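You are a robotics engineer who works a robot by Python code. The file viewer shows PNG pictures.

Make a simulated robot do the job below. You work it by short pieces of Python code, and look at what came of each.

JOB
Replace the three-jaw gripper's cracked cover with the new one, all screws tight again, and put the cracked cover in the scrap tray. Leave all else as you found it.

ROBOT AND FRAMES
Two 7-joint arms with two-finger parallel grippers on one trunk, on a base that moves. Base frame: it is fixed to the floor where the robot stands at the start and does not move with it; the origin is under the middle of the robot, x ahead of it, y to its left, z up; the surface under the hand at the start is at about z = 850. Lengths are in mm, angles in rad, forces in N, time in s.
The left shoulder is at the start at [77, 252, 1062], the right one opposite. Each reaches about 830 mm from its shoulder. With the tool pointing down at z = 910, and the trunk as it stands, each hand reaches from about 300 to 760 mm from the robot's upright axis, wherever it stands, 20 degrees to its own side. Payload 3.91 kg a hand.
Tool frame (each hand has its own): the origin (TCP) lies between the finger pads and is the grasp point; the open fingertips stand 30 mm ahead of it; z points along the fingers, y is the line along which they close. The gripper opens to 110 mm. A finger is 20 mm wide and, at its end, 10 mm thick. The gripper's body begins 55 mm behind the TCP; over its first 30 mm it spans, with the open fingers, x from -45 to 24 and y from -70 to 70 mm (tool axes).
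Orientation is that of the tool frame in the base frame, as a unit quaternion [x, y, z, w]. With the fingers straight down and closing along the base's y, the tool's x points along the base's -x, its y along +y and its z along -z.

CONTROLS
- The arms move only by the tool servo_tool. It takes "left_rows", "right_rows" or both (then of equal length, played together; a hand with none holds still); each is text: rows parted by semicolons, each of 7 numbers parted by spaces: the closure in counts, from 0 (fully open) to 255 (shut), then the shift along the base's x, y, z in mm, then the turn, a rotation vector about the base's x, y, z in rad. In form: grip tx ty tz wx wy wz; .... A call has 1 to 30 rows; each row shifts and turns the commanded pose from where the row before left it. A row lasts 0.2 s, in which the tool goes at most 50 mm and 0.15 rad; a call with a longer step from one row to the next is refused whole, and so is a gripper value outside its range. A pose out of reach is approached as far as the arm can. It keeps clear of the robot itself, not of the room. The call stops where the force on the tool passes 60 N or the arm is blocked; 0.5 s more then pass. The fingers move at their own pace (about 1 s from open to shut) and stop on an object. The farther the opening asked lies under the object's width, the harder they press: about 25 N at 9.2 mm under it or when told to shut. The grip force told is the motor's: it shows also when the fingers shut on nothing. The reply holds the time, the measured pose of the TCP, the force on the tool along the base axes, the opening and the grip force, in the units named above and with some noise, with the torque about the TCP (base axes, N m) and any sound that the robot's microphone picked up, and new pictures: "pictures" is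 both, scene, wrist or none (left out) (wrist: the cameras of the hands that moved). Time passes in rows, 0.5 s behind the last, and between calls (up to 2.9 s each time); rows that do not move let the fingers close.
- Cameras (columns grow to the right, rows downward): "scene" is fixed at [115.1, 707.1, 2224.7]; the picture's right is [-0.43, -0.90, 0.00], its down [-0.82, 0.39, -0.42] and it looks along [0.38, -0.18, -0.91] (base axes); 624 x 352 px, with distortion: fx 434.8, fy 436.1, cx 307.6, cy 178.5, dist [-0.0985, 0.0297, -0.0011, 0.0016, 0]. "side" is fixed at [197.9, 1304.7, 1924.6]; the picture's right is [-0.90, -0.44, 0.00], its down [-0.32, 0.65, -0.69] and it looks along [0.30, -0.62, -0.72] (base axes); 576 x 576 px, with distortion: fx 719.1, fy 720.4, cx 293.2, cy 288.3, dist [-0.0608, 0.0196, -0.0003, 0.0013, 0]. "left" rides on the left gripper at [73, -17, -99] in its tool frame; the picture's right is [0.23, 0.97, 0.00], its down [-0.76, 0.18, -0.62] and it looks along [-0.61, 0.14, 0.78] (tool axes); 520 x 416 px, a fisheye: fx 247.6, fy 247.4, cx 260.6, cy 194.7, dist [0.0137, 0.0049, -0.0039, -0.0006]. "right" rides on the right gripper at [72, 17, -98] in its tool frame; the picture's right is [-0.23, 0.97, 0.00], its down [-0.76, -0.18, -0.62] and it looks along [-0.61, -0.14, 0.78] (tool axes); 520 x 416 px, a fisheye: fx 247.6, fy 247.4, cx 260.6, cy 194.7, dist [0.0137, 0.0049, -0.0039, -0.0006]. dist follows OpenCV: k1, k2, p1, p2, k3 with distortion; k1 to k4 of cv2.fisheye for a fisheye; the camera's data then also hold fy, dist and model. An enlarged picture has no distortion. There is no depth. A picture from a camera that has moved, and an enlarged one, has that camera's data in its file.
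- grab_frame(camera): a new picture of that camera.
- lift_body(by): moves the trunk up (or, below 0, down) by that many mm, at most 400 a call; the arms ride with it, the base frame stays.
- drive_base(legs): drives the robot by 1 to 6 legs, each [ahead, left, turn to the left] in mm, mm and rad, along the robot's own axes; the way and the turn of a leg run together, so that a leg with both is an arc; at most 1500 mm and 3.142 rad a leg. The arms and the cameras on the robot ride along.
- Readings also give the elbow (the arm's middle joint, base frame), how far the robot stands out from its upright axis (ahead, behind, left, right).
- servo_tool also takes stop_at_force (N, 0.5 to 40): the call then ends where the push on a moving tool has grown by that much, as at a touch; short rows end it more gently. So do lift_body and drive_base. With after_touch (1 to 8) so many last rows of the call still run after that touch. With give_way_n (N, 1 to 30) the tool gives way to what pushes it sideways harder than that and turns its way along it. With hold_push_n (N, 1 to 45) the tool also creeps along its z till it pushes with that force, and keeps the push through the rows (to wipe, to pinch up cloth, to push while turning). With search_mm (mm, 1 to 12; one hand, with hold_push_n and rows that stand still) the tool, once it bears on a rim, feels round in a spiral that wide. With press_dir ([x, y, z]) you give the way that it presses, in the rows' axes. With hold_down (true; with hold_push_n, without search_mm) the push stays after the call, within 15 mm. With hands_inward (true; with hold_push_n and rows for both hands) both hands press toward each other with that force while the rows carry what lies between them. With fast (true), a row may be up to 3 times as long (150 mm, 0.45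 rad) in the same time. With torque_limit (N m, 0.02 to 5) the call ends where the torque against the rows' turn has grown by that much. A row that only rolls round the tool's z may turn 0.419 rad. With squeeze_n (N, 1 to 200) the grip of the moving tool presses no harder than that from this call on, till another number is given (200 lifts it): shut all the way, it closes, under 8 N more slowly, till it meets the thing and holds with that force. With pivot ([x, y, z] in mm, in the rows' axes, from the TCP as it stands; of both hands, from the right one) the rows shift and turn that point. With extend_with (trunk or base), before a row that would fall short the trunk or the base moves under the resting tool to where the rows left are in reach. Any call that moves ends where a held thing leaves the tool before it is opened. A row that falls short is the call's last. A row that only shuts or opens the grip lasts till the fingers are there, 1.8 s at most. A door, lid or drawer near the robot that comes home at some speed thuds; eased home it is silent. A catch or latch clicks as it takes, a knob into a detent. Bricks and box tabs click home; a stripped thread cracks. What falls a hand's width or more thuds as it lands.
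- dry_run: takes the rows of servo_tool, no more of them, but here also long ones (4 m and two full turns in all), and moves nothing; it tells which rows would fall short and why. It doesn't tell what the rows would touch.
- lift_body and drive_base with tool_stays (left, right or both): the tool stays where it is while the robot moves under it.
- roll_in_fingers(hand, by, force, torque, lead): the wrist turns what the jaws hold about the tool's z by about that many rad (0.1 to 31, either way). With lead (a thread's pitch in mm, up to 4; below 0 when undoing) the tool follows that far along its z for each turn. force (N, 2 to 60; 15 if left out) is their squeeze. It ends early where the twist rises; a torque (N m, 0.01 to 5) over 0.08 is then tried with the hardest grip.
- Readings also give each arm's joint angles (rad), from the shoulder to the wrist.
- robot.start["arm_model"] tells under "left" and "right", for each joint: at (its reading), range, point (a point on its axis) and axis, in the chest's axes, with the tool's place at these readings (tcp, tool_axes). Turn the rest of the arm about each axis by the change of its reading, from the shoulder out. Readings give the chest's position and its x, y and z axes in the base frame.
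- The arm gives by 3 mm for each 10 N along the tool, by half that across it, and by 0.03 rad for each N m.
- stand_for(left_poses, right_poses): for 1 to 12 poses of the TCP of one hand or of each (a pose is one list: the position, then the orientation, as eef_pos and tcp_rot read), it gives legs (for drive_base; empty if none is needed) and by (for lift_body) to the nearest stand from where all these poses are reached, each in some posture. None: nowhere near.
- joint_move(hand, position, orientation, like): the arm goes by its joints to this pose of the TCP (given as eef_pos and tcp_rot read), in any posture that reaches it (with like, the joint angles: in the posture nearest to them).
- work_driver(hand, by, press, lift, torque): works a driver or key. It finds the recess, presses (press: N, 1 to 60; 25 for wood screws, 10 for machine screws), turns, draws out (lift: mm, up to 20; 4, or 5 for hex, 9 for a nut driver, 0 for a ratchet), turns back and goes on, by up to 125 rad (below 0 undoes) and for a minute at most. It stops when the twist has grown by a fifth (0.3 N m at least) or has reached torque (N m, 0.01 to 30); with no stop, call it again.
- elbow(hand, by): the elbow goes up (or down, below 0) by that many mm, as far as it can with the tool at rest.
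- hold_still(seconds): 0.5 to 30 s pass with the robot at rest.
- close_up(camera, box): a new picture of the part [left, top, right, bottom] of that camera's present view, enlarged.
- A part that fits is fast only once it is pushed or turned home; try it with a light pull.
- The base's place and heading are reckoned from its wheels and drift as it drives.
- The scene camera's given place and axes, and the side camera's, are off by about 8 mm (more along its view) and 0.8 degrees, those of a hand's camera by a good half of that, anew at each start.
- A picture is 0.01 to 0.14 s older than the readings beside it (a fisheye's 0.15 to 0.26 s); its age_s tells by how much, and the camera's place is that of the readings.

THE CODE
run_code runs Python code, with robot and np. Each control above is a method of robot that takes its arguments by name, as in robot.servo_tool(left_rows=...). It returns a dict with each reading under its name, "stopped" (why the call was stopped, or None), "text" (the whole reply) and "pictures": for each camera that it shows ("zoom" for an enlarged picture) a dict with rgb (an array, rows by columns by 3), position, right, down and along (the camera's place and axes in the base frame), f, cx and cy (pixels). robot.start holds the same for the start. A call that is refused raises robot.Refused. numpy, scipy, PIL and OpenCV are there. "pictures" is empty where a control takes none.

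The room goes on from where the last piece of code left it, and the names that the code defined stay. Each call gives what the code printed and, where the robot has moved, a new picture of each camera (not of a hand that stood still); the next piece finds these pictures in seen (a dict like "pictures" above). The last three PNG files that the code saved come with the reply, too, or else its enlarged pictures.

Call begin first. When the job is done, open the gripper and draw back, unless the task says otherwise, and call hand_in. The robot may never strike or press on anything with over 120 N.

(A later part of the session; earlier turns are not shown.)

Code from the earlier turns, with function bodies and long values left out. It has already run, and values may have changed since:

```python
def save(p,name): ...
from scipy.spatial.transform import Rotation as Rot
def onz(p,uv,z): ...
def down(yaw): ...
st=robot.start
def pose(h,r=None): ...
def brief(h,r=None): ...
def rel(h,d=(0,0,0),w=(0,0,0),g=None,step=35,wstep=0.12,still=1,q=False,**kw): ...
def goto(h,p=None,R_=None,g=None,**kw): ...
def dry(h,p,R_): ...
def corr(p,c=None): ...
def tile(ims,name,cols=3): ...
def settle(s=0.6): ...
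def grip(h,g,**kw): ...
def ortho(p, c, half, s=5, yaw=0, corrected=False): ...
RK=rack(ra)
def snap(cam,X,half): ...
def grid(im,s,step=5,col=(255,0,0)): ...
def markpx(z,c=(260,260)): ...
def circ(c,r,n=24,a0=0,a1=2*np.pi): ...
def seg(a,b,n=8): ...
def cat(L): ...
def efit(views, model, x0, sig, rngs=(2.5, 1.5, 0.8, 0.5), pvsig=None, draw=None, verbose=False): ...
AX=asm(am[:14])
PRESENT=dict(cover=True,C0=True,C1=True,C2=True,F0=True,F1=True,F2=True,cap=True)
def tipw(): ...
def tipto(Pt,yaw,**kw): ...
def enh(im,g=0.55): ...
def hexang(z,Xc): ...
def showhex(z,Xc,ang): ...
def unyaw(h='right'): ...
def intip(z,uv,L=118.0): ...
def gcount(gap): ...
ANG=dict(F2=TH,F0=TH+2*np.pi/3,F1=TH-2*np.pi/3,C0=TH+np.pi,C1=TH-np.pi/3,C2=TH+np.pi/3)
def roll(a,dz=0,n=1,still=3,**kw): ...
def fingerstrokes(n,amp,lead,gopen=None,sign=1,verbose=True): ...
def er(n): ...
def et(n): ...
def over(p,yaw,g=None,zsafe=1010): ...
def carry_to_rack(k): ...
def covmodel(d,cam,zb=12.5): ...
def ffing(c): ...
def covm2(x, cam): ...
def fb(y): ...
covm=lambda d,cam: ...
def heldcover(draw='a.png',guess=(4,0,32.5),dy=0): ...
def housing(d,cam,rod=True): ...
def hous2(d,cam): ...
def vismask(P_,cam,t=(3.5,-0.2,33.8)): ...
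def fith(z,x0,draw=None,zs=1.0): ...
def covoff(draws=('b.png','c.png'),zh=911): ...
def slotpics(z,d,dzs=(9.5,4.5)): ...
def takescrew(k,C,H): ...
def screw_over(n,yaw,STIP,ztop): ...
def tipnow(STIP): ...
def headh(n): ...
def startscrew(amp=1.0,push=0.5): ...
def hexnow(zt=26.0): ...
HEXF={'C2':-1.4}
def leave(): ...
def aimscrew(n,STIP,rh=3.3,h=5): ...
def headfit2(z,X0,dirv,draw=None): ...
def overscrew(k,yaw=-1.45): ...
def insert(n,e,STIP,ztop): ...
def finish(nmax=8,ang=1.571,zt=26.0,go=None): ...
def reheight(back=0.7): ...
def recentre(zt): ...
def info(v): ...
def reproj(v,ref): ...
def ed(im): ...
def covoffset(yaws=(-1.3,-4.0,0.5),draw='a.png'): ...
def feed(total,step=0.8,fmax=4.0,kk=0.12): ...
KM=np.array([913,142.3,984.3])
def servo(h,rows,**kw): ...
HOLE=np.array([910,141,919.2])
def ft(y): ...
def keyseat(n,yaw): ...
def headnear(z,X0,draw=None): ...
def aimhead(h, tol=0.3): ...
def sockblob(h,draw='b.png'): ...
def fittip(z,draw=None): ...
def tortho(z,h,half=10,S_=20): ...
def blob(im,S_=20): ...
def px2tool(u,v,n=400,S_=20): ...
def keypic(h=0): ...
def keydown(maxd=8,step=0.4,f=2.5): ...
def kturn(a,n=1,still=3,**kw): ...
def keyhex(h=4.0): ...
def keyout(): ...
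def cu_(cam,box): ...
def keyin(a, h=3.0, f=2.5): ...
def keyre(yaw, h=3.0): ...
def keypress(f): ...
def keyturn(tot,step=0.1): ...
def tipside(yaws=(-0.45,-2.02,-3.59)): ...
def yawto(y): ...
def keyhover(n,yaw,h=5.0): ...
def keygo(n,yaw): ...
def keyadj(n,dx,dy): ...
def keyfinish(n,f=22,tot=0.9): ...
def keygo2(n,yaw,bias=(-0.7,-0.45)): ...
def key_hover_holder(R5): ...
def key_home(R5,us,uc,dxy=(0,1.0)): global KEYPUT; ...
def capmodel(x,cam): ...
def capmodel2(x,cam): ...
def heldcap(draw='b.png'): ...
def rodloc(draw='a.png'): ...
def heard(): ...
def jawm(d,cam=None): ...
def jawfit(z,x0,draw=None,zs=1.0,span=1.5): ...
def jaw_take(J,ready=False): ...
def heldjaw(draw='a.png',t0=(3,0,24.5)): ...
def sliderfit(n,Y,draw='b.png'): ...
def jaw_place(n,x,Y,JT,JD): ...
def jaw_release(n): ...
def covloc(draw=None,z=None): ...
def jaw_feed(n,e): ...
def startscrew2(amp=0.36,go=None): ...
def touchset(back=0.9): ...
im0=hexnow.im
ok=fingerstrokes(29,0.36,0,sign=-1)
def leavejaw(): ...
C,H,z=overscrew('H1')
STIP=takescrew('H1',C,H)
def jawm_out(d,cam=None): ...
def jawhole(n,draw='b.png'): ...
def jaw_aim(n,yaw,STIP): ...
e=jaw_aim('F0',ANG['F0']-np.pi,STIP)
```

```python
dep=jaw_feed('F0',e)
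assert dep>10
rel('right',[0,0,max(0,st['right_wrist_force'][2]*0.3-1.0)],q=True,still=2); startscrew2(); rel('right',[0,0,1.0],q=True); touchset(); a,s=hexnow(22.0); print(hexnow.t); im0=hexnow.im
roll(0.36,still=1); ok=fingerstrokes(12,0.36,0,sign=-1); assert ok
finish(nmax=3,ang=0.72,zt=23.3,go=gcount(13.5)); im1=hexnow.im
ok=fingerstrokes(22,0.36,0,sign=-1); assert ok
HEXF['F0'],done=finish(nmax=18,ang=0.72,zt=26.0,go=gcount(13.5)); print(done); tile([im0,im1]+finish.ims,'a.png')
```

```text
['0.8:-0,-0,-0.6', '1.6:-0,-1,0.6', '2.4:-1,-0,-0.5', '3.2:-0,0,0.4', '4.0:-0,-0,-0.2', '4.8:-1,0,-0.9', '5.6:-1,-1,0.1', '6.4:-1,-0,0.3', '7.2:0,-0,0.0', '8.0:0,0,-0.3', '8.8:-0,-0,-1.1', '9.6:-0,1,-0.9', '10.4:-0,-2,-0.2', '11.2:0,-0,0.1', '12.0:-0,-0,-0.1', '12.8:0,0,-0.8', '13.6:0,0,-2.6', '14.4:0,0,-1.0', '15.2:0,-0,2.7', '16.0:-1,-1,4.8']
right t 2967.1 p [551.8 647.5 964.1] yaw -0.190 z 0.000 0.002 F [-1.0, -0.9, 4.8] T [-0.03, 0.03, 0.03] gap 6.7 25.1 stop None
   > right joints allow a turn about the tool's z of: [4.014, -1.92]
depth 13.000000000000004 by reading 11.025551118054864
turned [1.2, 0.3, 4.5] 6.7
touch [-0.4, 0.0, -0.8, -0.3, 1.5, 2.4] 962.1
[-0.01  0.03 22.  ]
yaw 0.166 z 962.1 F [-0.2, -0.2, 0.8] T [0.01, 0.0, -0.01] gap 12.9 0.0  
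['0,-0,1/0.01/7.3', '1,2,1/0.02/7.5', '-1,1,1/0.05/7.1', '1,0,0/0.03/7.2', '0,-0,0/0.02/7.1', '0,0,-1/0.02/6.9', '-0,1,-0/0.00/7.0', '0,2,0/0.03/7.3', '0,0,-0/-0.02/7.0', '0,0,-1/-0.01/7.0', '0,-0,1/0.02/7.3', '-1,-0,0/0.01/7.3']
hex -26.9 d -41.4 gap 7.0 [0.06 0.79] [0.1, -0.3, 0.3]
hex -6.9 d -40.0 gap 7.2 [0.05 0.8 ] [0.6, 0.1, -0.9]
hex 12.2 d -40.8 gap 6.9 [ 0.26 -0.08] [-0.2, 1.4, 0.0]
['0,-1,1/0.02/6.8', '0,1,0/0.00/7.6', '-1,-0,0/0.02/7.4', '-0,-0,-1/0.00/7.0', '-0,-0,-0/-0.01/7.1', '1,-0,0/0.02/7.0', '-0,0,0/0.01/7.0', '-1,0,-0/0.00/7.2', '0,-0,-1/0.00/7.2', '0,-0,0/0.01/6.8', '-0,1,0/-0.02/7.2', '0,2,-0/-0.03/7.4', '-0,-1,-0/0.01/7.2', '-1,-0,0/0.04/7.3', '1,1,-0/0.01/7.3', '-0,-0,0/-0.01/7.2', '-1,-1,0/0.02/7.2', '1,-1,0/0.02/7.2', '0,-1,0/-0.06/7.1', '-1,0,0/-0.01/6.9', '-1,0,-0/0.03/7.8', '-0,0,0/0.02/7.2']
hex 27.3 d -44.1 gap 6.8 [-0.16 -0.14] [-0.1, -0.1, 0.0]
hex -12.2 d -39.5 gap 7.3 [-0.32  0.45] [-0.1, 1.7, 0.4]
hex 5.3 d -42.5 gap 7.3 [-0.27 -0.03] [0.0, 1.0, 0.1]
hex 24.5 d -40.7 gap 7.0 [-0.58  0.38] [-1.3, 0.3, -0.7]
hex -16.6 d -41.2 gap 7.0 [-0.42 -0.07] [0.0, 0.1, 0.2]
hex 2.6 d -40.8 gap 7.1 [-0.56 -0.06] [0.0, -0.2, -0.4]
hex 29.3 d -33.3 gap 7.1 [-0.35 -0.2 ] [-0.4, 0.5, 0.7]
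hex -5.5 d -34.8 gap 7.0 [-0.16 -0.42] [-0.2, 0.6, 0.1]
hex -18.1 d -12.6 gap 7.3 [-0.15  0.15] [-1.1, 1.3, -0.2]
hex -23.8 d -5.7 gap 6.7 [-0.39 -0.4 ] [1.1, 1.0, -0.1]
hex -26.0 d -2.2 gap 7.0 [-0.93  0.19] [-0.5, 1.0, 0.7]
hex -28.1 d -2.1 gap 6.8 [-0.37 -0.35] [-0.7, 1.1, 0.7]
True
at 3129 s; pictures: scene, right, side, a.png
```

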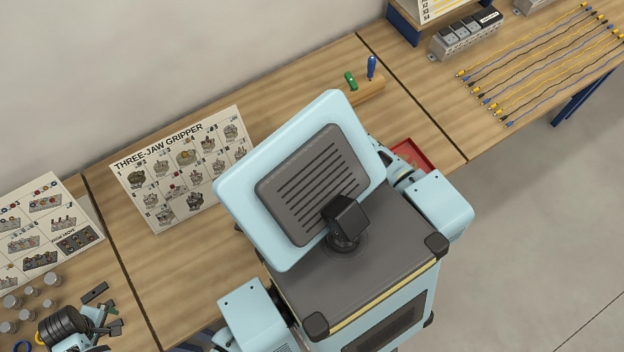

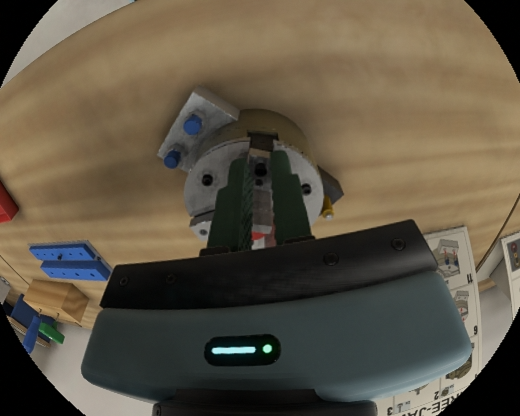

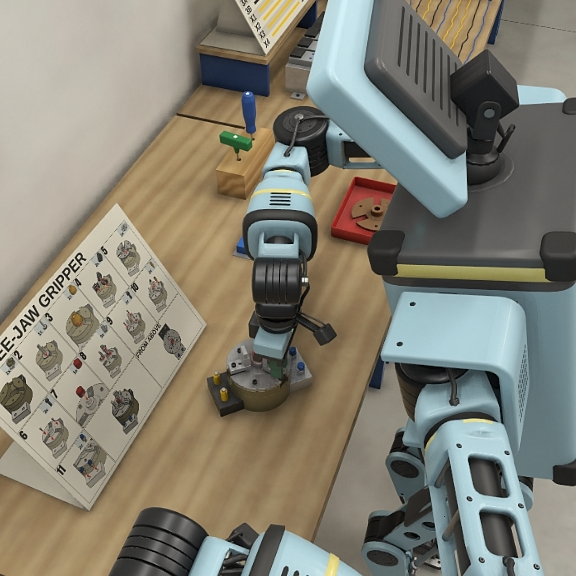

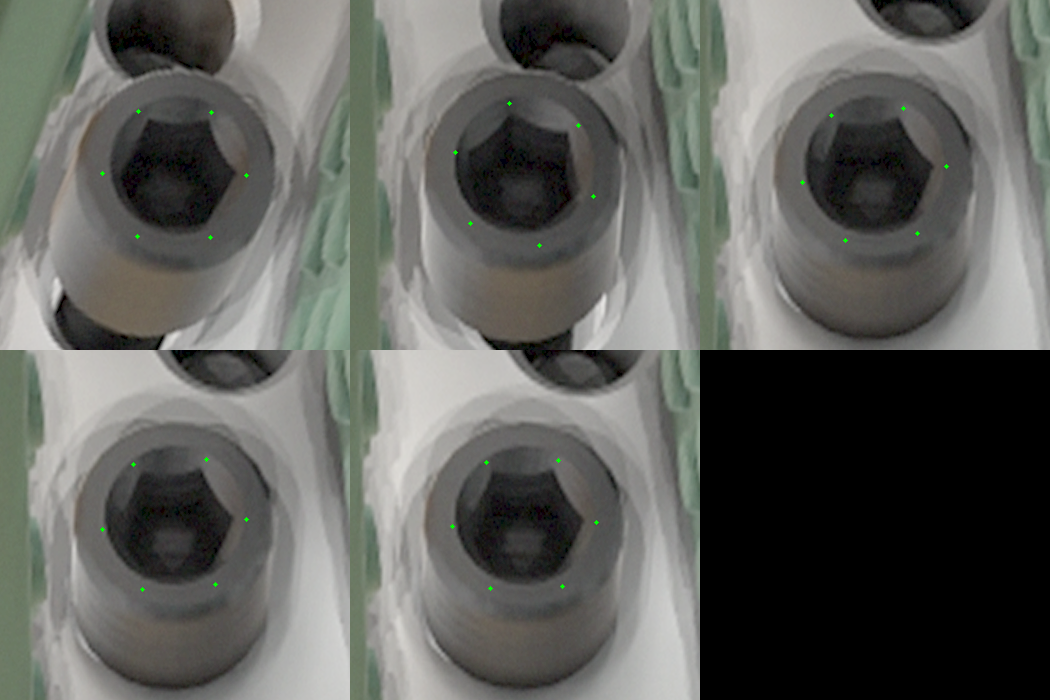

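```python
leavejaw(); PRESENT['F0']=True
C,H,z=overscrew('H2'); assert np.linalg.norm((H-C)[:2])<1.8
STIP=takescrew('H2',C,H); print(STIP)
e=jaw_aim('F1',ANG['F1']-np.pi+0.34,STIP); brief('right')
```

```text
yaw -0.202 z 963.0 F [-0.4, 0.0, -0.4] T [-0.01, -0.04, -0.06] gap 14.0 0.1  
rack [-0.53  0.45  0.3  -0.  ] [(152, 180, 0.07)]
head-hole [-0.02  0.33 11.1 ] [(31, 32, 0.05)] tcp [-0.26 -0.05 47.34]
right t 3142.6 p [746.4 265.7 895.1] yaw -1.449 z -0.000 0.003 F [0.8, -0.2, 0.6] T [0.01, 0.0, -0.03] gap 7.4 24.9 stop None
held screw [-0.1   0.04 23.64 15.18] [(33, 40, 0.04)]
[-0.1   0.04 43.82]
hole [610.84 596.27 931.93  -1.24] dang -0.000 [(43, 50, 0.03)]
[ -1.3    0.84 -22.45]
hole [610.59 595.64 932.31  -1.24] dang 0.003 [(42, 50, 0.07)]
[ -0.15  -0.59 -11.18]
right t 3155.9 p [610.8 595.9 987.3] yaw 2.238 z 0.001 0.006 F [-0.6, -0.4, 1.2] T [-0.02, -0.06, 0.0] gap 6.7 25.2 stop None
at 3156 s; pictures: scene, right, side, a.png, b.png
```

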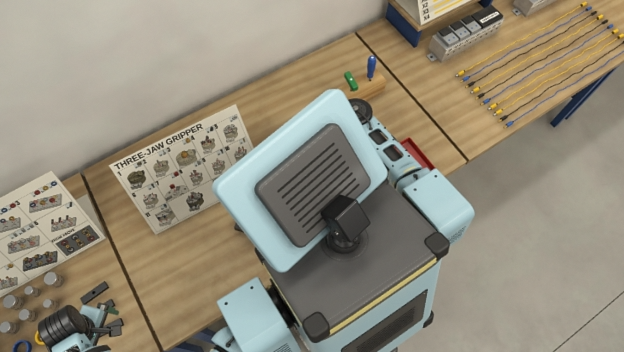

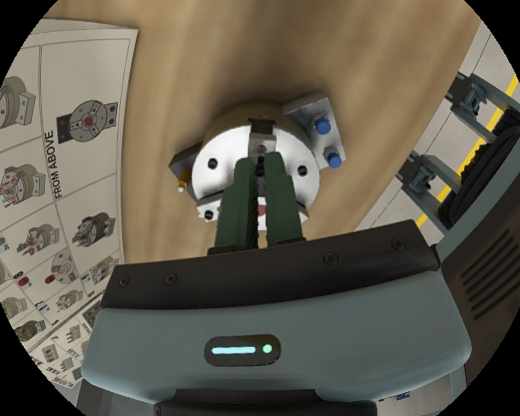

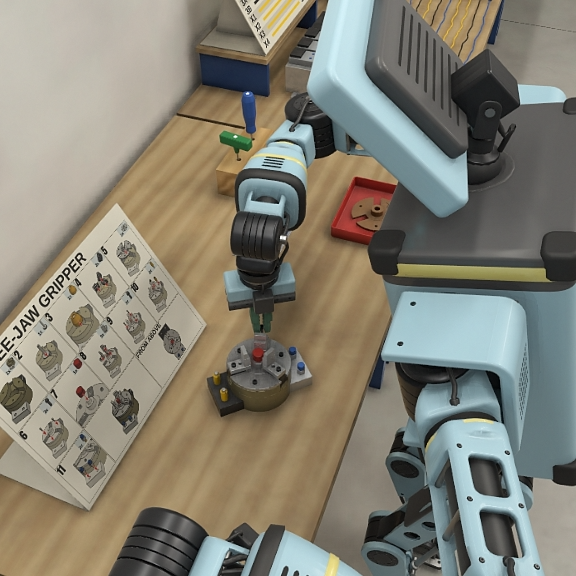

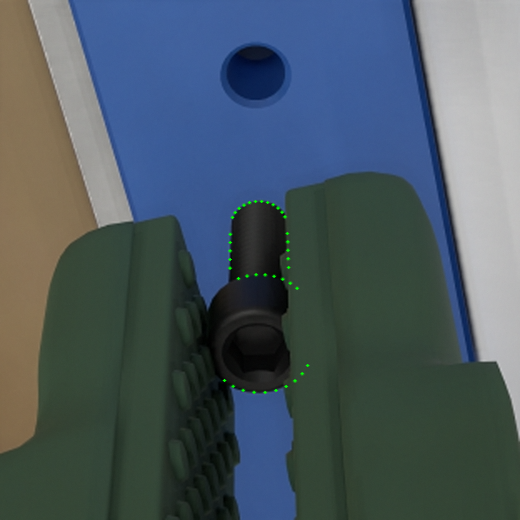

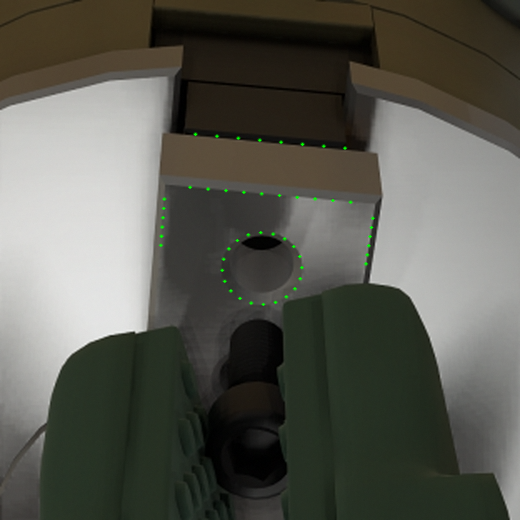

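```python
dep=jaw_feed('F1',e*[1,0.8,1])
assert dep>10
rel('right',[0,0,max(0,st['right_wrist_force'][2]*0.3-1.0)],q=True,still=2); startscrew2(0.3); rel('right',[0,0,max(0,st['right_wrist_force'][2]*0.3)+0.5],q=True); a,s=hexnow(23.0); print(hexnow.t); im0=hexnow.im
ok=fingerstrokes(8,0.15,0,sign=-1); assert ok; a,s=hexnow(23.3); im1=hexnow.im; print(hexnow.t)
roll(-0.3,still=2); r=rel('right',[0,0,42],step=5,stop_at_force=4,q=True); assert not r['stopped']
rel('right',w=[0,0,ANG['F1']+0.005-unyaw()],wstep=0.35,q=True); settle(0.6)
z=snap('right',AX['F1']+[0,0,4],14); H=headfit2(z,AX['F1']+[0,0,4],er('F1'),'b.png'); print(H-pose('right')[0],efit.info); brief('right'); tile([im0,im1],'a.png')
```

```text
['0.8:0,0,-0.8', '1.6:0,1,0.8', '2.4:0,0,0.2', '3.2:-0,0,-0.5', '4.0:1,-0,-0.2', '4.8:0,-0,0.7', '5.6:0,0,-0.7', '6.4:0,1,-0.1', '7.2:-1,-0,-0.5', '8.0:-0,-1,0.1', '8.8:-1,1,-0.1', '9.6:0,-1,-0.4', '10.4:0,1,0.1', '11.2:-0,-1,0.1', '12.0:0,-0,-0.2', '12.8:0,1,0.1', '13.6:0,1,-1.6', '14.4:-0,0,0.7', '15.2:0,2,2.6', '16.0:2,3,2.5', '16.8:-0,1,5.4']
right t 3171.6 p [610.5 595.1 963.8] yaw 2.237 z 0.003 0.005 F [-0.1, 0.7, 5.4] T [-0.01, -0.02, -0.04] gap 6.7 24.8 stop None
   > right joints allow a turn about the tool's z of: [0.349, -5.585]
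depth 13.800000000000004 by reading 12.016159452467036
turned [0.8, -0.3, 5.0] 6.7
[ 0.32  0.02 23.  ]
['1,0,0/-0.01/7.2', '-0,-0,0/0.02/7.4', '-0,-1,-0/-0.01/7.1', '0,0,1/-0.02/6.9', '-0,1,1/0.01/7.0', '1,0,1/0.02/7.3', '1,1,3/-0.02/6.7', '-1,1,0/-0.02/7.2']
[ 0.44  0.12 23.3 ]
yaw -4.340 z 963.4 F [-0.3, -0.5, 0.3] T [0.0, 0.02, 0.02] gap 13.2 0.0  
[  0.21   0.59 -64.15] [(27, 32, 0.04)]
right t 3201.8 p [ 611.5  595.9 1004.9] yaw -1.237 z 0.005 -0.003 F [-0.2, 0.0, 0.3] T [0.01, 0.05, 0.03] gap 13.2 0.0 stop None
at 3202 s; pictures: scene, right, side, b.png, a.png
```

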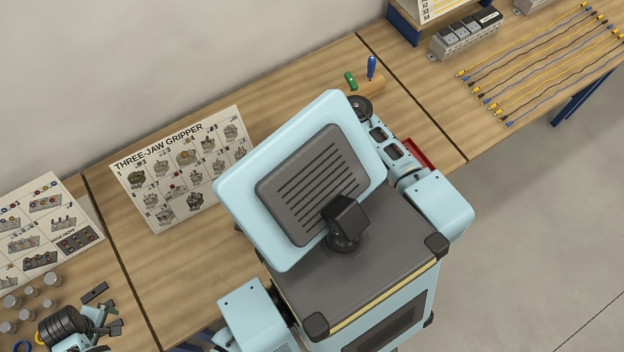

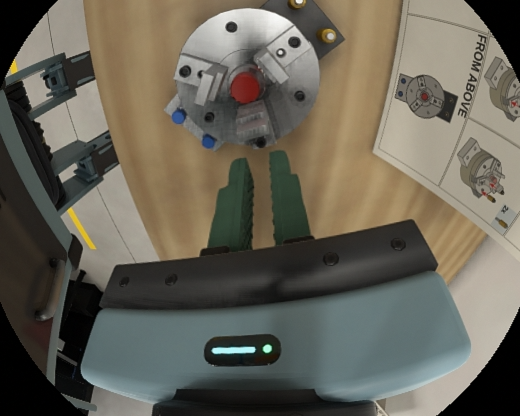

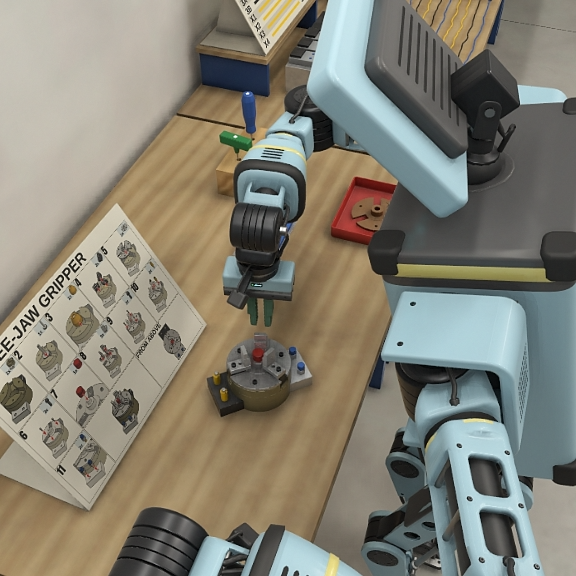

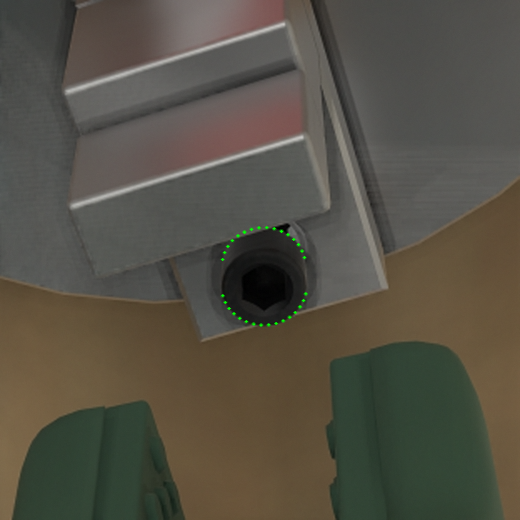

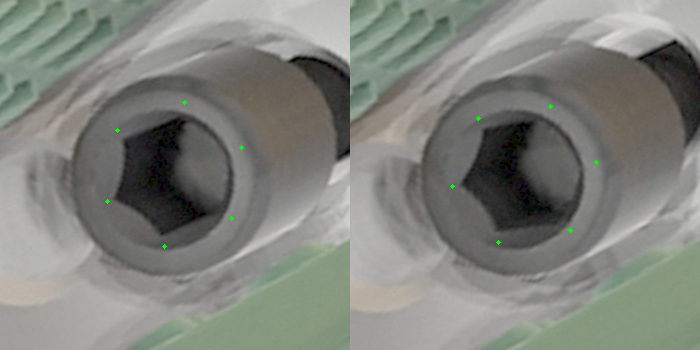

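```python
def jawang(n,z,Y,draw=None):
    def m(d,cam):
        c=np.array([d[0],d[1],Y['c'][2]+15.6]); e1=np.array([np.cos(d[2]),np.sin(d[2]),0]); e2=np.array([-e1[1],e1[0],0])
        return cat([circ(c,3.55,16),seg(c+19.4*e1-8*e2,c+19.4*e1+8*e2,10),seg(c-4*e1-9.4*e2,c+18*e1-9.4*e2,12),seg(c-4*e1+9.4*e2,c+18*e1+9.4*e2,12)])
    b=ANG[n]-ANG['F2']+Y['th']; c0=Y['c']+33*np.array([np.cos(b),np.sin(b),0])+[-0.35,0.5,0]; best=None
    for da in (-0.06,0,0.06):
        d=efit([z],m,[c0[0],c0[1],b+da],[1,1,0.05],rngs=(1.0,0.5,0.3))
        if best is None or efit.info[0][0]>best[0]: best=(efit.info[0][0],d)
    d=efit([z],m,best[1],[1,1,0.05],rngs=(0.3,),draw=draw); print(n,'off',d[:2]-c0[:2],'dang %.3f'%(d[2]-b),efit.info); return d,d[2]-b
def lookjaw(n,yaw):
    p=AX[n]+down(yaw).apply([-48,-10,0]); over([p[0],p[1],1010],yaw,zsafe=1010); settle(0.6); Y=covloc(); z=snap('right',AX[n]-5*er(n),20); d,da=jawang(n,z,Y)
    return grid(enh(ortho(z,np.r_[(Y['c']+40*er(n))[:2],932],16,14,yaw=ANG[n]-ANG['F2']+Y['th']),0.8),14,2.5),da
ims=[]
for n,yw in (('F1',-4.0),('F2',-2.29),('F0',-0.19)): im,da=lookjaw(n,yw); ims.append(im)
tile(ims,'a.png')
```

```text
cov [596.79 638.82 915.83   0.86] 0.8623 [(80, 144, 0.13)]
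F1 off [-0.01 -0.55] dang 0.062 [(46, 50, 0.04)]
cov [597.42 638.15 917.23   0.86] 0.8618 [(84, 144, 0.1)]
F2 off [ 0.44 -0.02] dang -0.055 [(50, 50, 0.01)]
cov [595.92 637.61 916.1    0.85] 0.8477 [(74, 144, 0.09)]
F0 off [ 0.11 -0.65] dang -0.094 [(48, 50, 0.03)]
at 3216 s; pictures: scene, right, side, a.png
```

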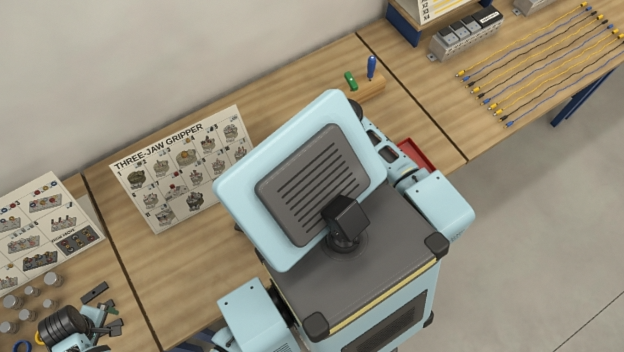

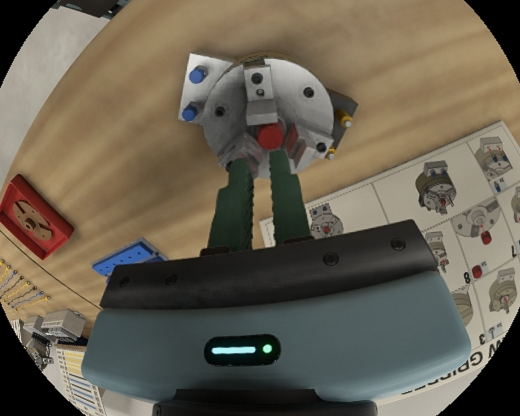

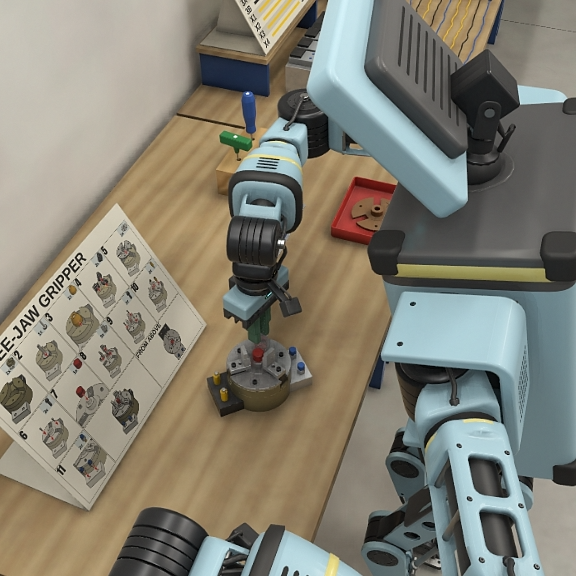

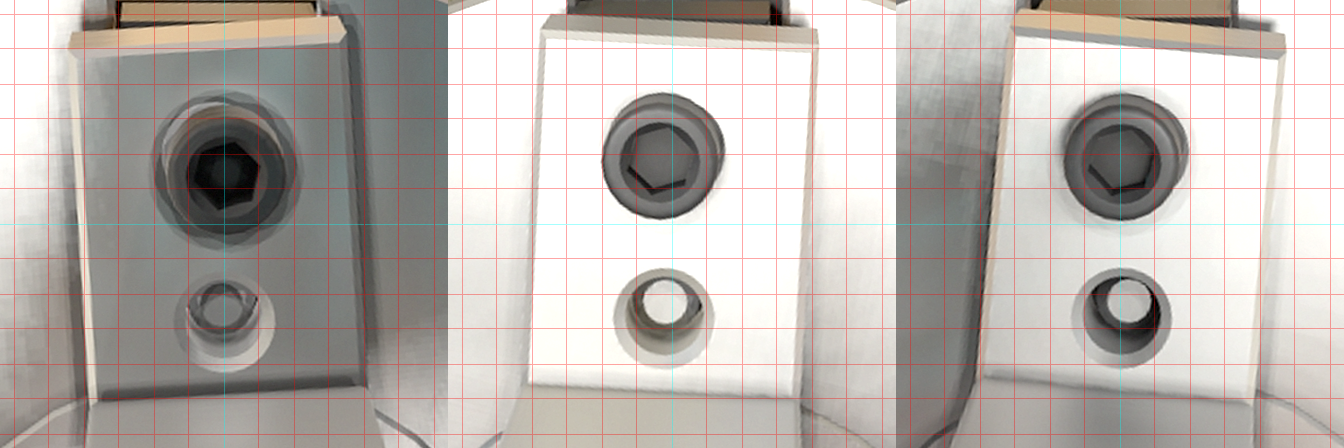

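```python
yw=ANG['F1']+0.005; P_=AX['F1']+[0.2,-0.3,0]
over([P_[0],P_[1],1005],yw,g=gcount(13.5),zsafe=1005); settle(0.6)
z=snap('right',AX['F1']+[0,0,4],14); H=headfit2(z,AX['F1']+[0,0,3.8],er('F1'),'b.png'); e=H-pose('right')[0]; print(e,efit.info); assert efit.info[0][0]>20 and np.hypot(*e[:2])<3
rel('right',[e[0],e[1],0],q=True,still=2); r=rel('right',[0,0,965.5-pose('right')[0][2]],step=4,stop_at_force=3,q=True); assert not r['stopped']
touchset(1.2); a,s=hexnow(22.6); print(hexnow.t); im0=hexnow.im
roll(0.36,still=1); ok=fingerstrokes(37,0.36,0,sign=-1); assert ok
HEXF['F1'],done=finish(nmax=12,ang=0.72,zt=26.2,go=gcount(13.5)); print(done); tile([im0]+finish.ims,'a.png',4)
```

```text
[  0.53  -0.05 -64.55] [(28, 32, 0.04)]
touch [-0.1, 0.4, 0.7, -0.4, -0.4, -0.3, -0.3, 0.6, 3.1] 962.7
[-0.53 -0.03 22.6 ]
yaw -0.866 z 963.2 F [0.4, 0.5, -0.6] T [0.01, 0.06, 0.03] gap 13.2 0.2  
['2,-2,0/0.01/7.3', '0,0,-0/-0.02/7.4', '1,-0,0/0.01/7.0', '0,1,0/-0.01/7.5', '-0,1,0/-0.01/7.0', '2,4,-0/0.00/6.9', '1,-0,1/0.01/7.5', '-1,0,-0/0.02/7.5', '-0,-0,0/-0.03/6.8', '0,0,1/-0.02/7.2', '-0,1,0/0.00/7.7', '0,-0,-0/0.01/6.6', '0,-0,0/-0.01/7.3', '-0,0,0/0.04/7.2', '0,-0,-0/0.00/7.0', '1,-0,-0/0.05/6.9', '1,1,-0/-0.02/7.1', '1,1,1/-0.01/6.9', '-0,1,0/0.01/7.0', '1,0,0/0.02/7.4', '2,3,0/-0.02/7.1', '0,2,-0/0.01/6.9', '0,1,-0/-0.01/7.1', '1,1,0/0.02/7.2', '0,1,-0/0.03/6.9', '0,2,0/-0.02/7.4', '-0,-0,1/0.00/7.2', '-0,1,-0/-0.01/6.7', '1,-1,-0/0.00/7.4', '-0,-0,3/0.00/7.2', '1,1,1/-0.01/6.8', '-1,0,-1/0.00/7.3', '-0,1,0/-0.04/7.2', '1,0,0/0.03/7.0', '0,-1,-1/0.05/7.1', '-0,1,0/0.01/7.6', '0,1,-0/0.03/6.9']
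hex -7.1 d 0.3 gap 6.5 [-0.36  0.22] [0.2, -0.3, 2.4]
hex -8.6 d -1.4 gap 7.2 [-0.22 -0.41] [-0.4, 0.1, 0.5]
True
at 3352 s; pictures: scene, right, side, b.png, a.png
```

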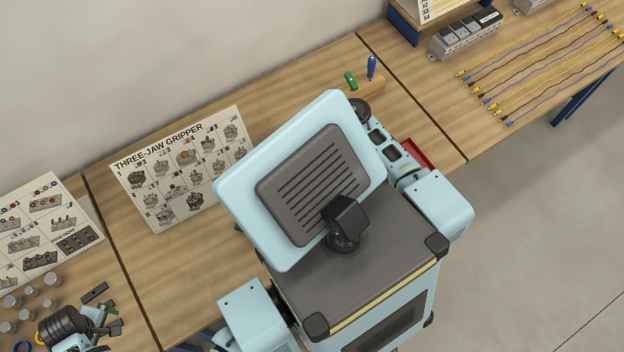

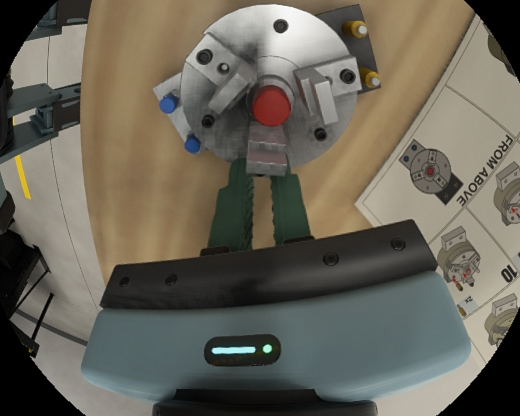

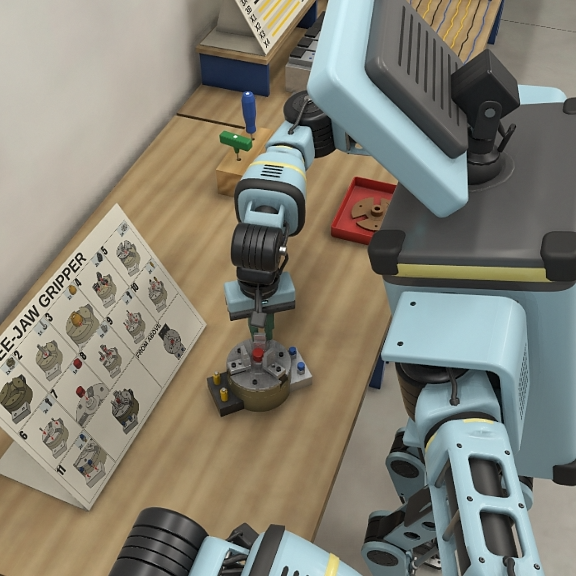

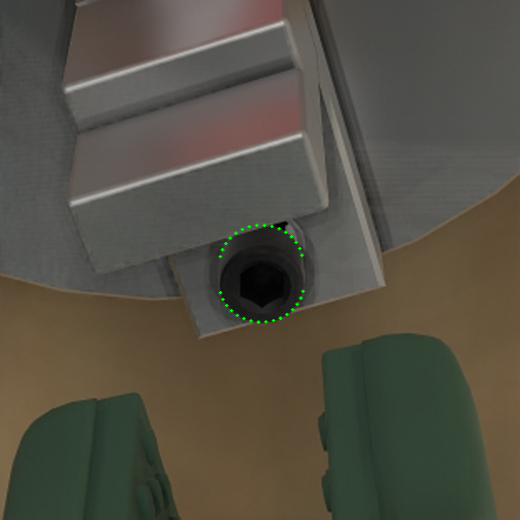

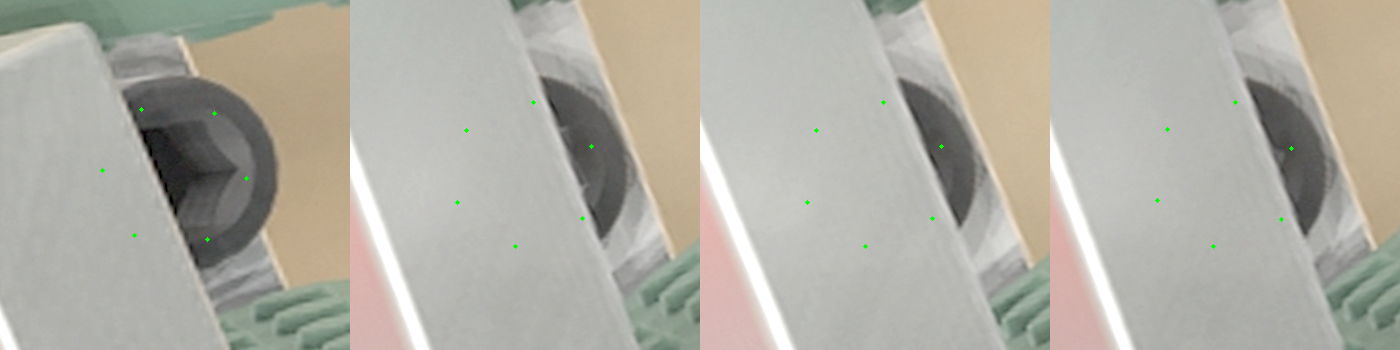

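```python
def hexup():
    r=rel('right',[0,0,45],step=6,stop_at_force=4,q=True); assert not r['stopped']; settle(0.5)
    z=snap('right',AX['F1'],14); H=headfit2(z,AX['F1'],er('F1')); a,s=hexang(z,H); print('hex %.1f %.2f'%(np.degrees(a),s),efit.info); return np.degrees(a),showhex(z,H,a)
ok=fingerstrokes(8,0.36,0,sign=-1); assert ok
a1,i1=hexup(); r=rel('right',[0,0,-44],step=6,stop_at_force=3,q=True); assert not r['stopped']; touchset(1.0)
ok=fingerstrokes(2,0.36,0,sign=-1); a2,i2=hexup(); tile([i1,i2],'a.png')
```

```text
['-0,0,0/0.01/6.7', '-0,0,-0/0.01/7.3', '0,-1,3/0.08/6.5', '0,-0,1/0.01/6.7', '-0,-1,0/0.02/6.6', '-0,-1,-1/0.00/6.9', '0,1,-0/0.00/7.3', '1,-0,1/0.03/6.7']
hex -21.5 0.43 [(18, 32, 0.02)]
touch [-0.1, -0.1, 0.1, -1.5, 2.5] 963.2
['0,-1,0/0.09/6.1', '1,-0,0/0.04/6.2']
hex -26.8 0.44 [(19, 32, 0.03)]
at 3395 s; pictures: scene, right, side, a.png
```

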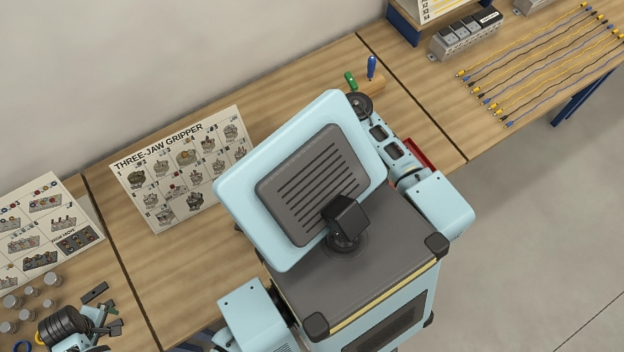

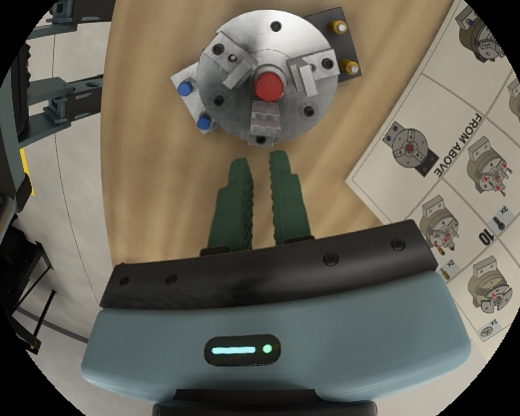

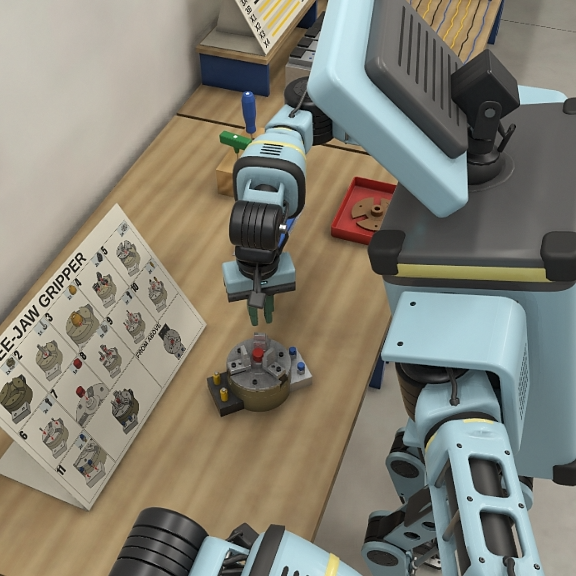

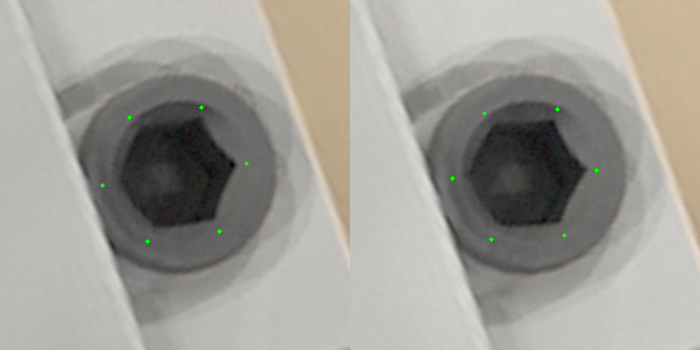

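```python
PRESENT['F1']=True; HEXF['F1']=a2
over([720,400,1080],-0.7,g=150,zsafe=1040); R6=down(-0.10)
goto('right',[890,160,1100],R6,q=True); goto('right',[913,141,1030],R6,q=True,stop_at_force=5); settle(0.6); brief('right')
z=snap('right',KM,45); uv=markpx(z); Mk=onz(corr(z),uv,984.3); print(uv,Mk)
save(grid(ortho(z,Mk,45,6),6,10),'a.png')
zs=snap('side',HOLE+[0,0,8],25); zc=snap('scene',HOLE+[0,0,8],30); tile([enh(zs['rgb'],0.8),zc],'b.png')
```

```text
right t 3404.7 p [ 914.2  140.5 1029.1] yaw -0.098 z 0.002 -0.002 F [0.0, 0.5, 0.5] T [0.01, -0.02, -0.02] gap 45.5 0.0 stop None
[270.4  271.43] [912.58 145.84 984.3 ]
at 3405 s; pictures: scene, right, side, a.png, b.png
```

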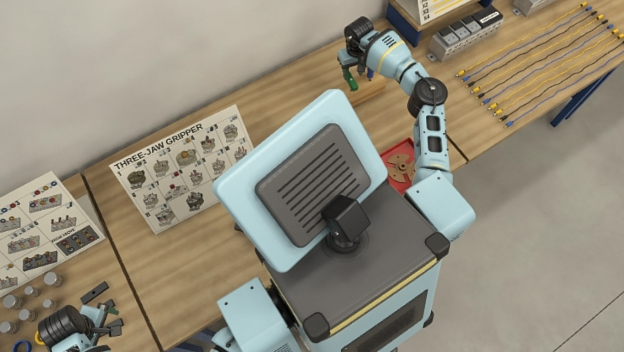

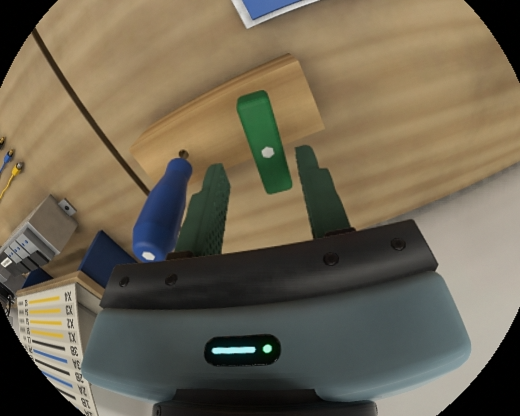

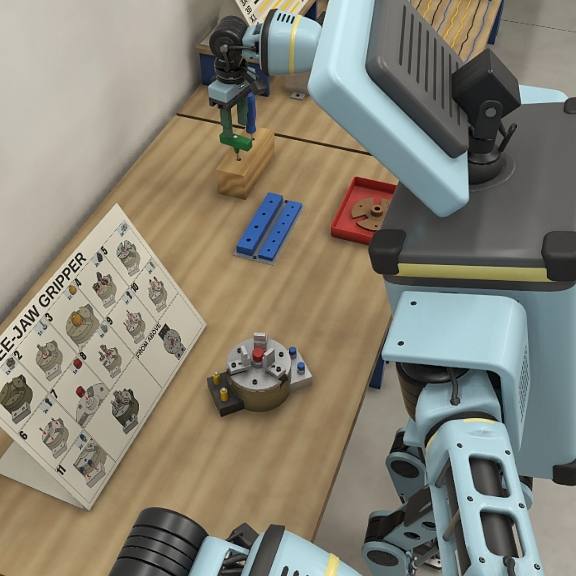

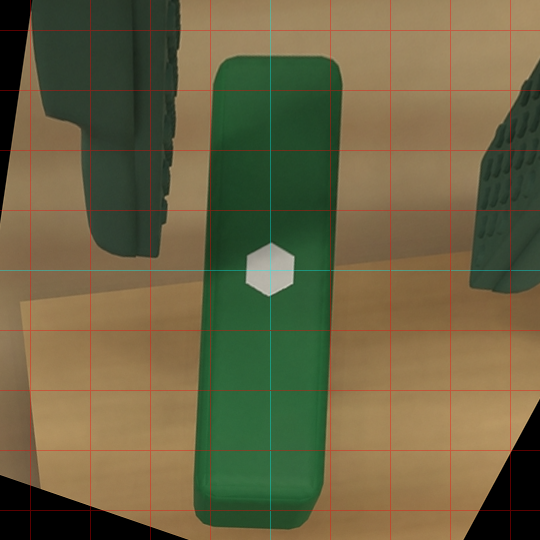

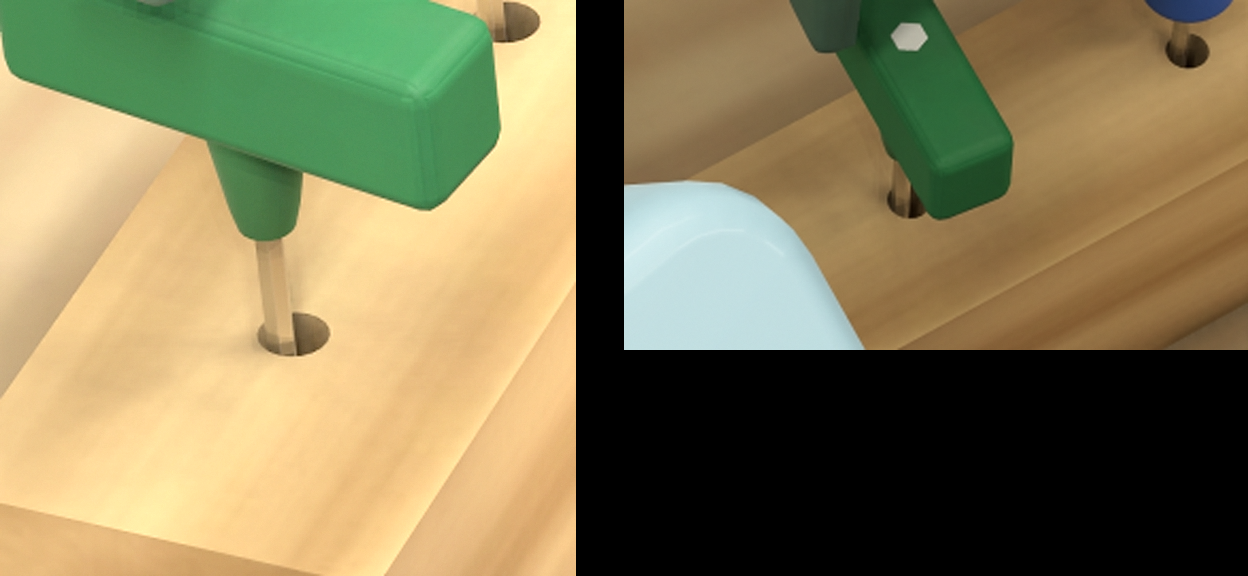

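```python
R6=Rot.from_rotvec([-0.03,0.015,0])*down(-0.07); ax=R6.apply([0,0,1]); tg=Mk+11.3*ax+[0,-0.4,0]; dry('right',tg,R6)
goto('right',tg-45*ax,R6,g=gcount(34),q=True); r=goto('right',tg,R6,step=5,stop_at_force=4,q=True); settle(0.5); brief('right'); assert pose('right')[0][2]<976
z=snap('right',KM,35); uv=markpx(z); t_=intip(z,uv,-11.3); print('mark in tool',t_); assert abs(t_[0])<5
rel('right',R6.apply([t_[0],0.5*t_[1],0]),q=True,still=2)
grip('right',255); settle(0.5); brief('right'); KEYGRASP3=pose('right')
r=rel('right',-76*ax,step=6,stop_at_force=8,q=True); assert not r['stopped']
rel('right',[0,0,30],q=True); TIP=np.array([0,0,118.]); tipto(RK['K0']+[0,-12,60],-1.45,q=True); tipto(RK['K0']+[0,-12,25],-1.45,q=True,step=10); settle(0.6)
z=snap('right',tipw(),10); save(grid(enh(tortho(z,0,10,25),0.6),25,1,col=(0,0,255)),'a.png'); brief('right')
```

```text
every row is in reach
right t 3408.3 p [913.7 146.4 971.7] yaw -0.070 z -0.011 -0.028 F [0.4, -0.1, -0.1] T [-0.02, 0.01, 0.01] gap 34.3 0.0 stop None
mark in tool [  0.22  -0.73 -11.3 ]
right t 3410.3 p [912.  146.  974.2] yaw -0.070 z -0.011 -0.028 F [1.0, -0.7, -0.7] T [-0.05, 0.0, 0.02] gap 22.0 25.1 stop None
right t 3419.5 p [ 785.8  311.6 1014.4] yaw -1.443 z 0.002 -0.004 F [0.4, -0.3, 0.8] T [0.02, -0.01, -0.04] gap 21.9 25.1 stop None
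at 3420 s; pictures: scene, right, side, a.png
```

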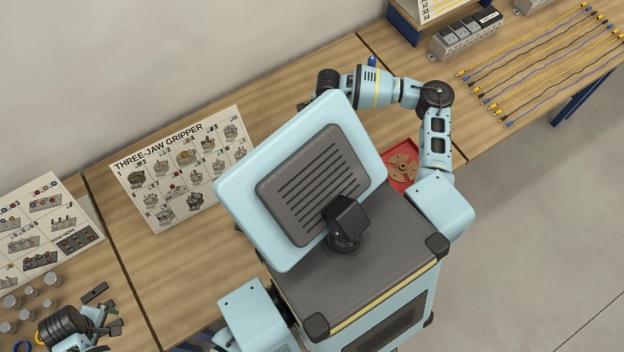

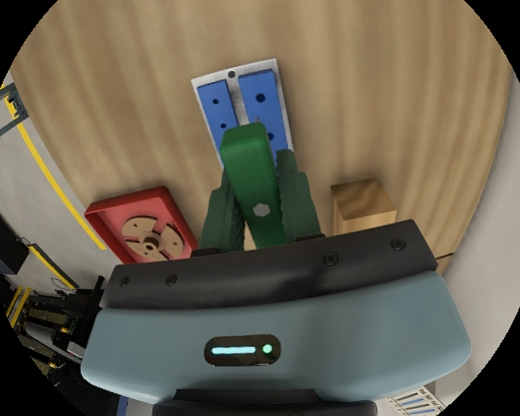

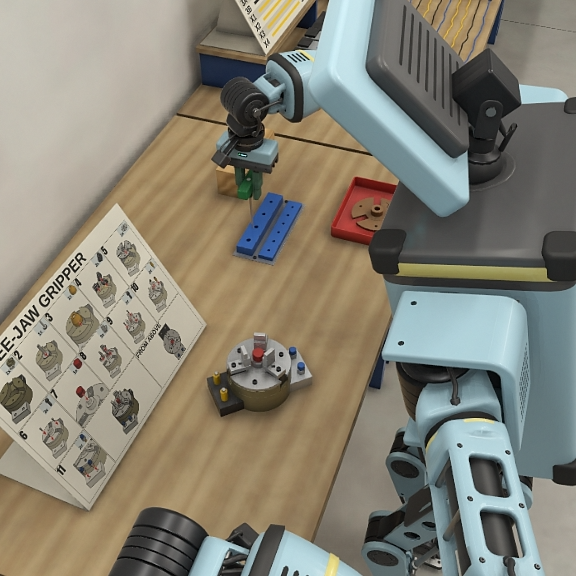

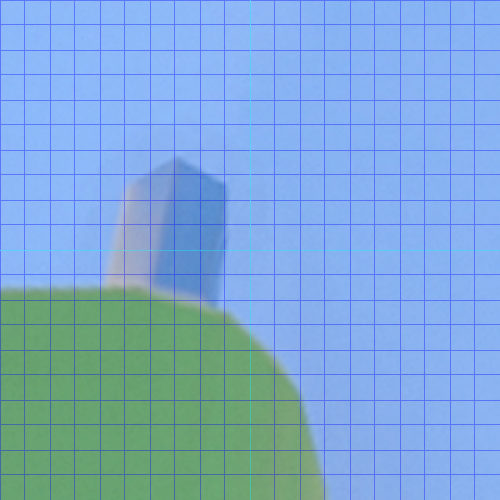

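```python
TIP=np.array([1.43,-2.83,118.])
dep=keygo2('F2',np.radians(-24.5-60),bias=(-0.3,0)); tile([keyhex.im]+keygo.ims,'a.png',4)
```

```text
hex -23.3 0.37 e [-3.13  5.71 -4.48] [(30, 32, 0.02)]
['0.7:-0,-0,-1.1', '1.4:-0,0,-0.8', '2.1:0,0,-0.5', '2.8:1,-1,-0.3', '3.5:-0,-0,-1.6', '4.2:-0,0,-0.2', '4.9:-1,-1,1.0', '5.6:-0,0,1.0', '6.3:1,0,2.6', '7.0:-1,-2,6.0', '7.7:-0,-0,7.4']
tip below head top 3.045704640916597 went 7.700000000000001
at 3437 s; pictures: scene, right, side, a.png
```

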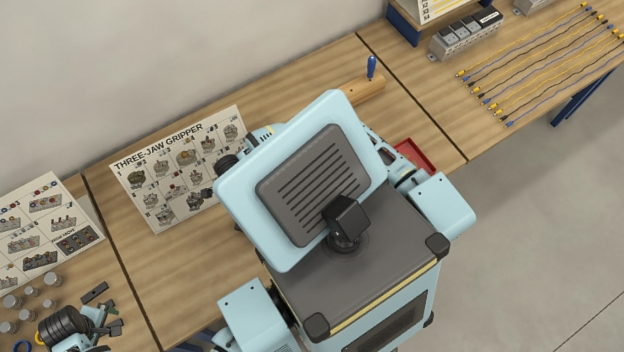

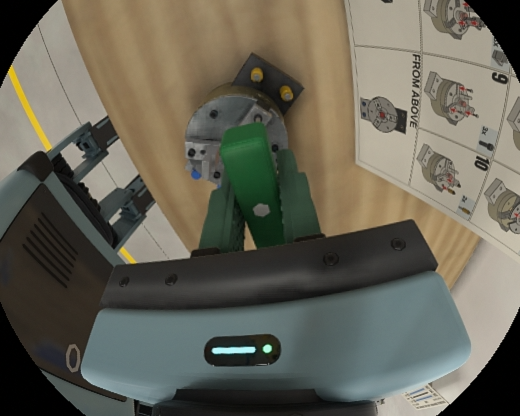

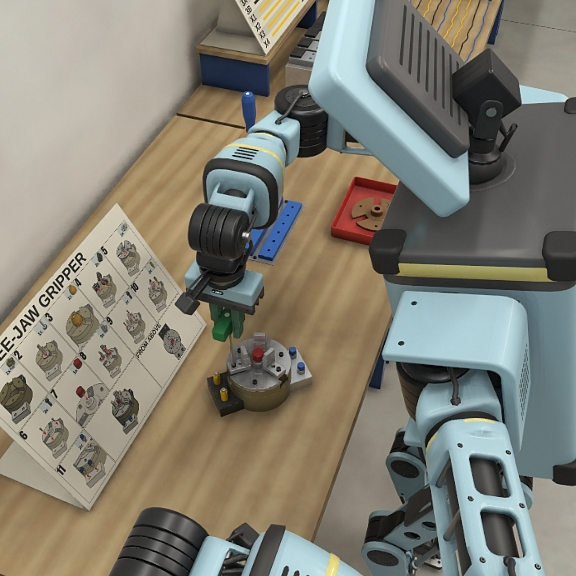

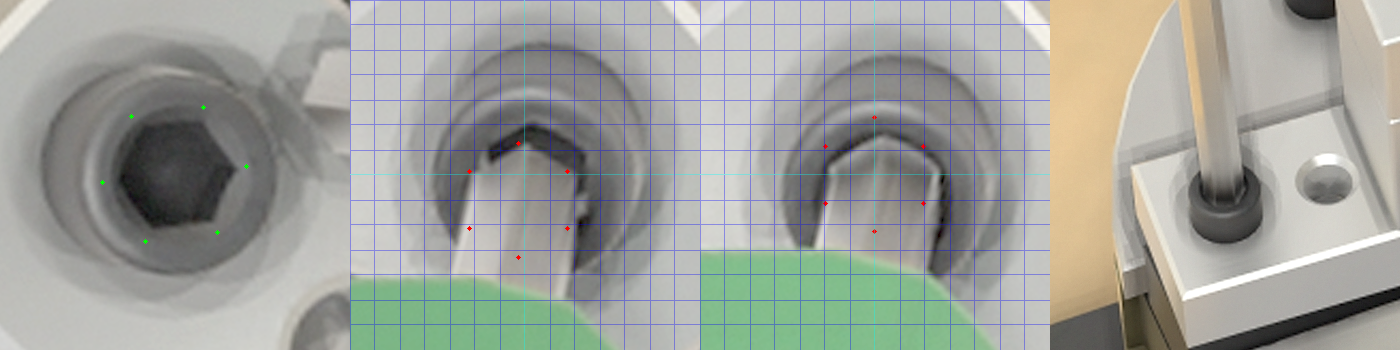

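```python
HEXF['F2']=keyfinish('F2',26,1.6); tile(keyfinish.ims,'a.png',3); brief('right')
```

```text
['1051.7:0,-1,9', '1051.7:0,-1,14', '1051.1:0,-1,15', '1051.1:0,-2,19', '1051.7:0,-1,23', '1051.7:0,-2,22', '1051.7:-1,-2,25']
['0.06/-1,-1,24', '0.11/-0,-1,24', '0.05/-0,-0,24', '0.07/0,-1,24', '0.13/-0,0,24', '0.09/-0,0,24', '0.09/-0,1,23', '0.12/0,0,24', '0.09/1,1,24', '0.09/1,0,24', '0.05/1,-0,24', '0.07/1,0,24', '0.08/0,1,24', '0.07/1,-0,23', '0.12/2,-1,24', '0.06/1,1,22']
hex 6.0 0.22 e [ 5.07 -0.5  -6.07] [(13, 32, 0.13)]
F2 hex before -23.3 after 6.0
right t 3457.9 p [ 618.8  669.8 1061.8] yaw -3.076 z -0.008 0.002 F [0.2, 0.4, -0.2] T [0.0, -0.02, 0.01] gap 21.5 24.6 stop None
at 3458 s; pictures: scene, right, side, a.png
```

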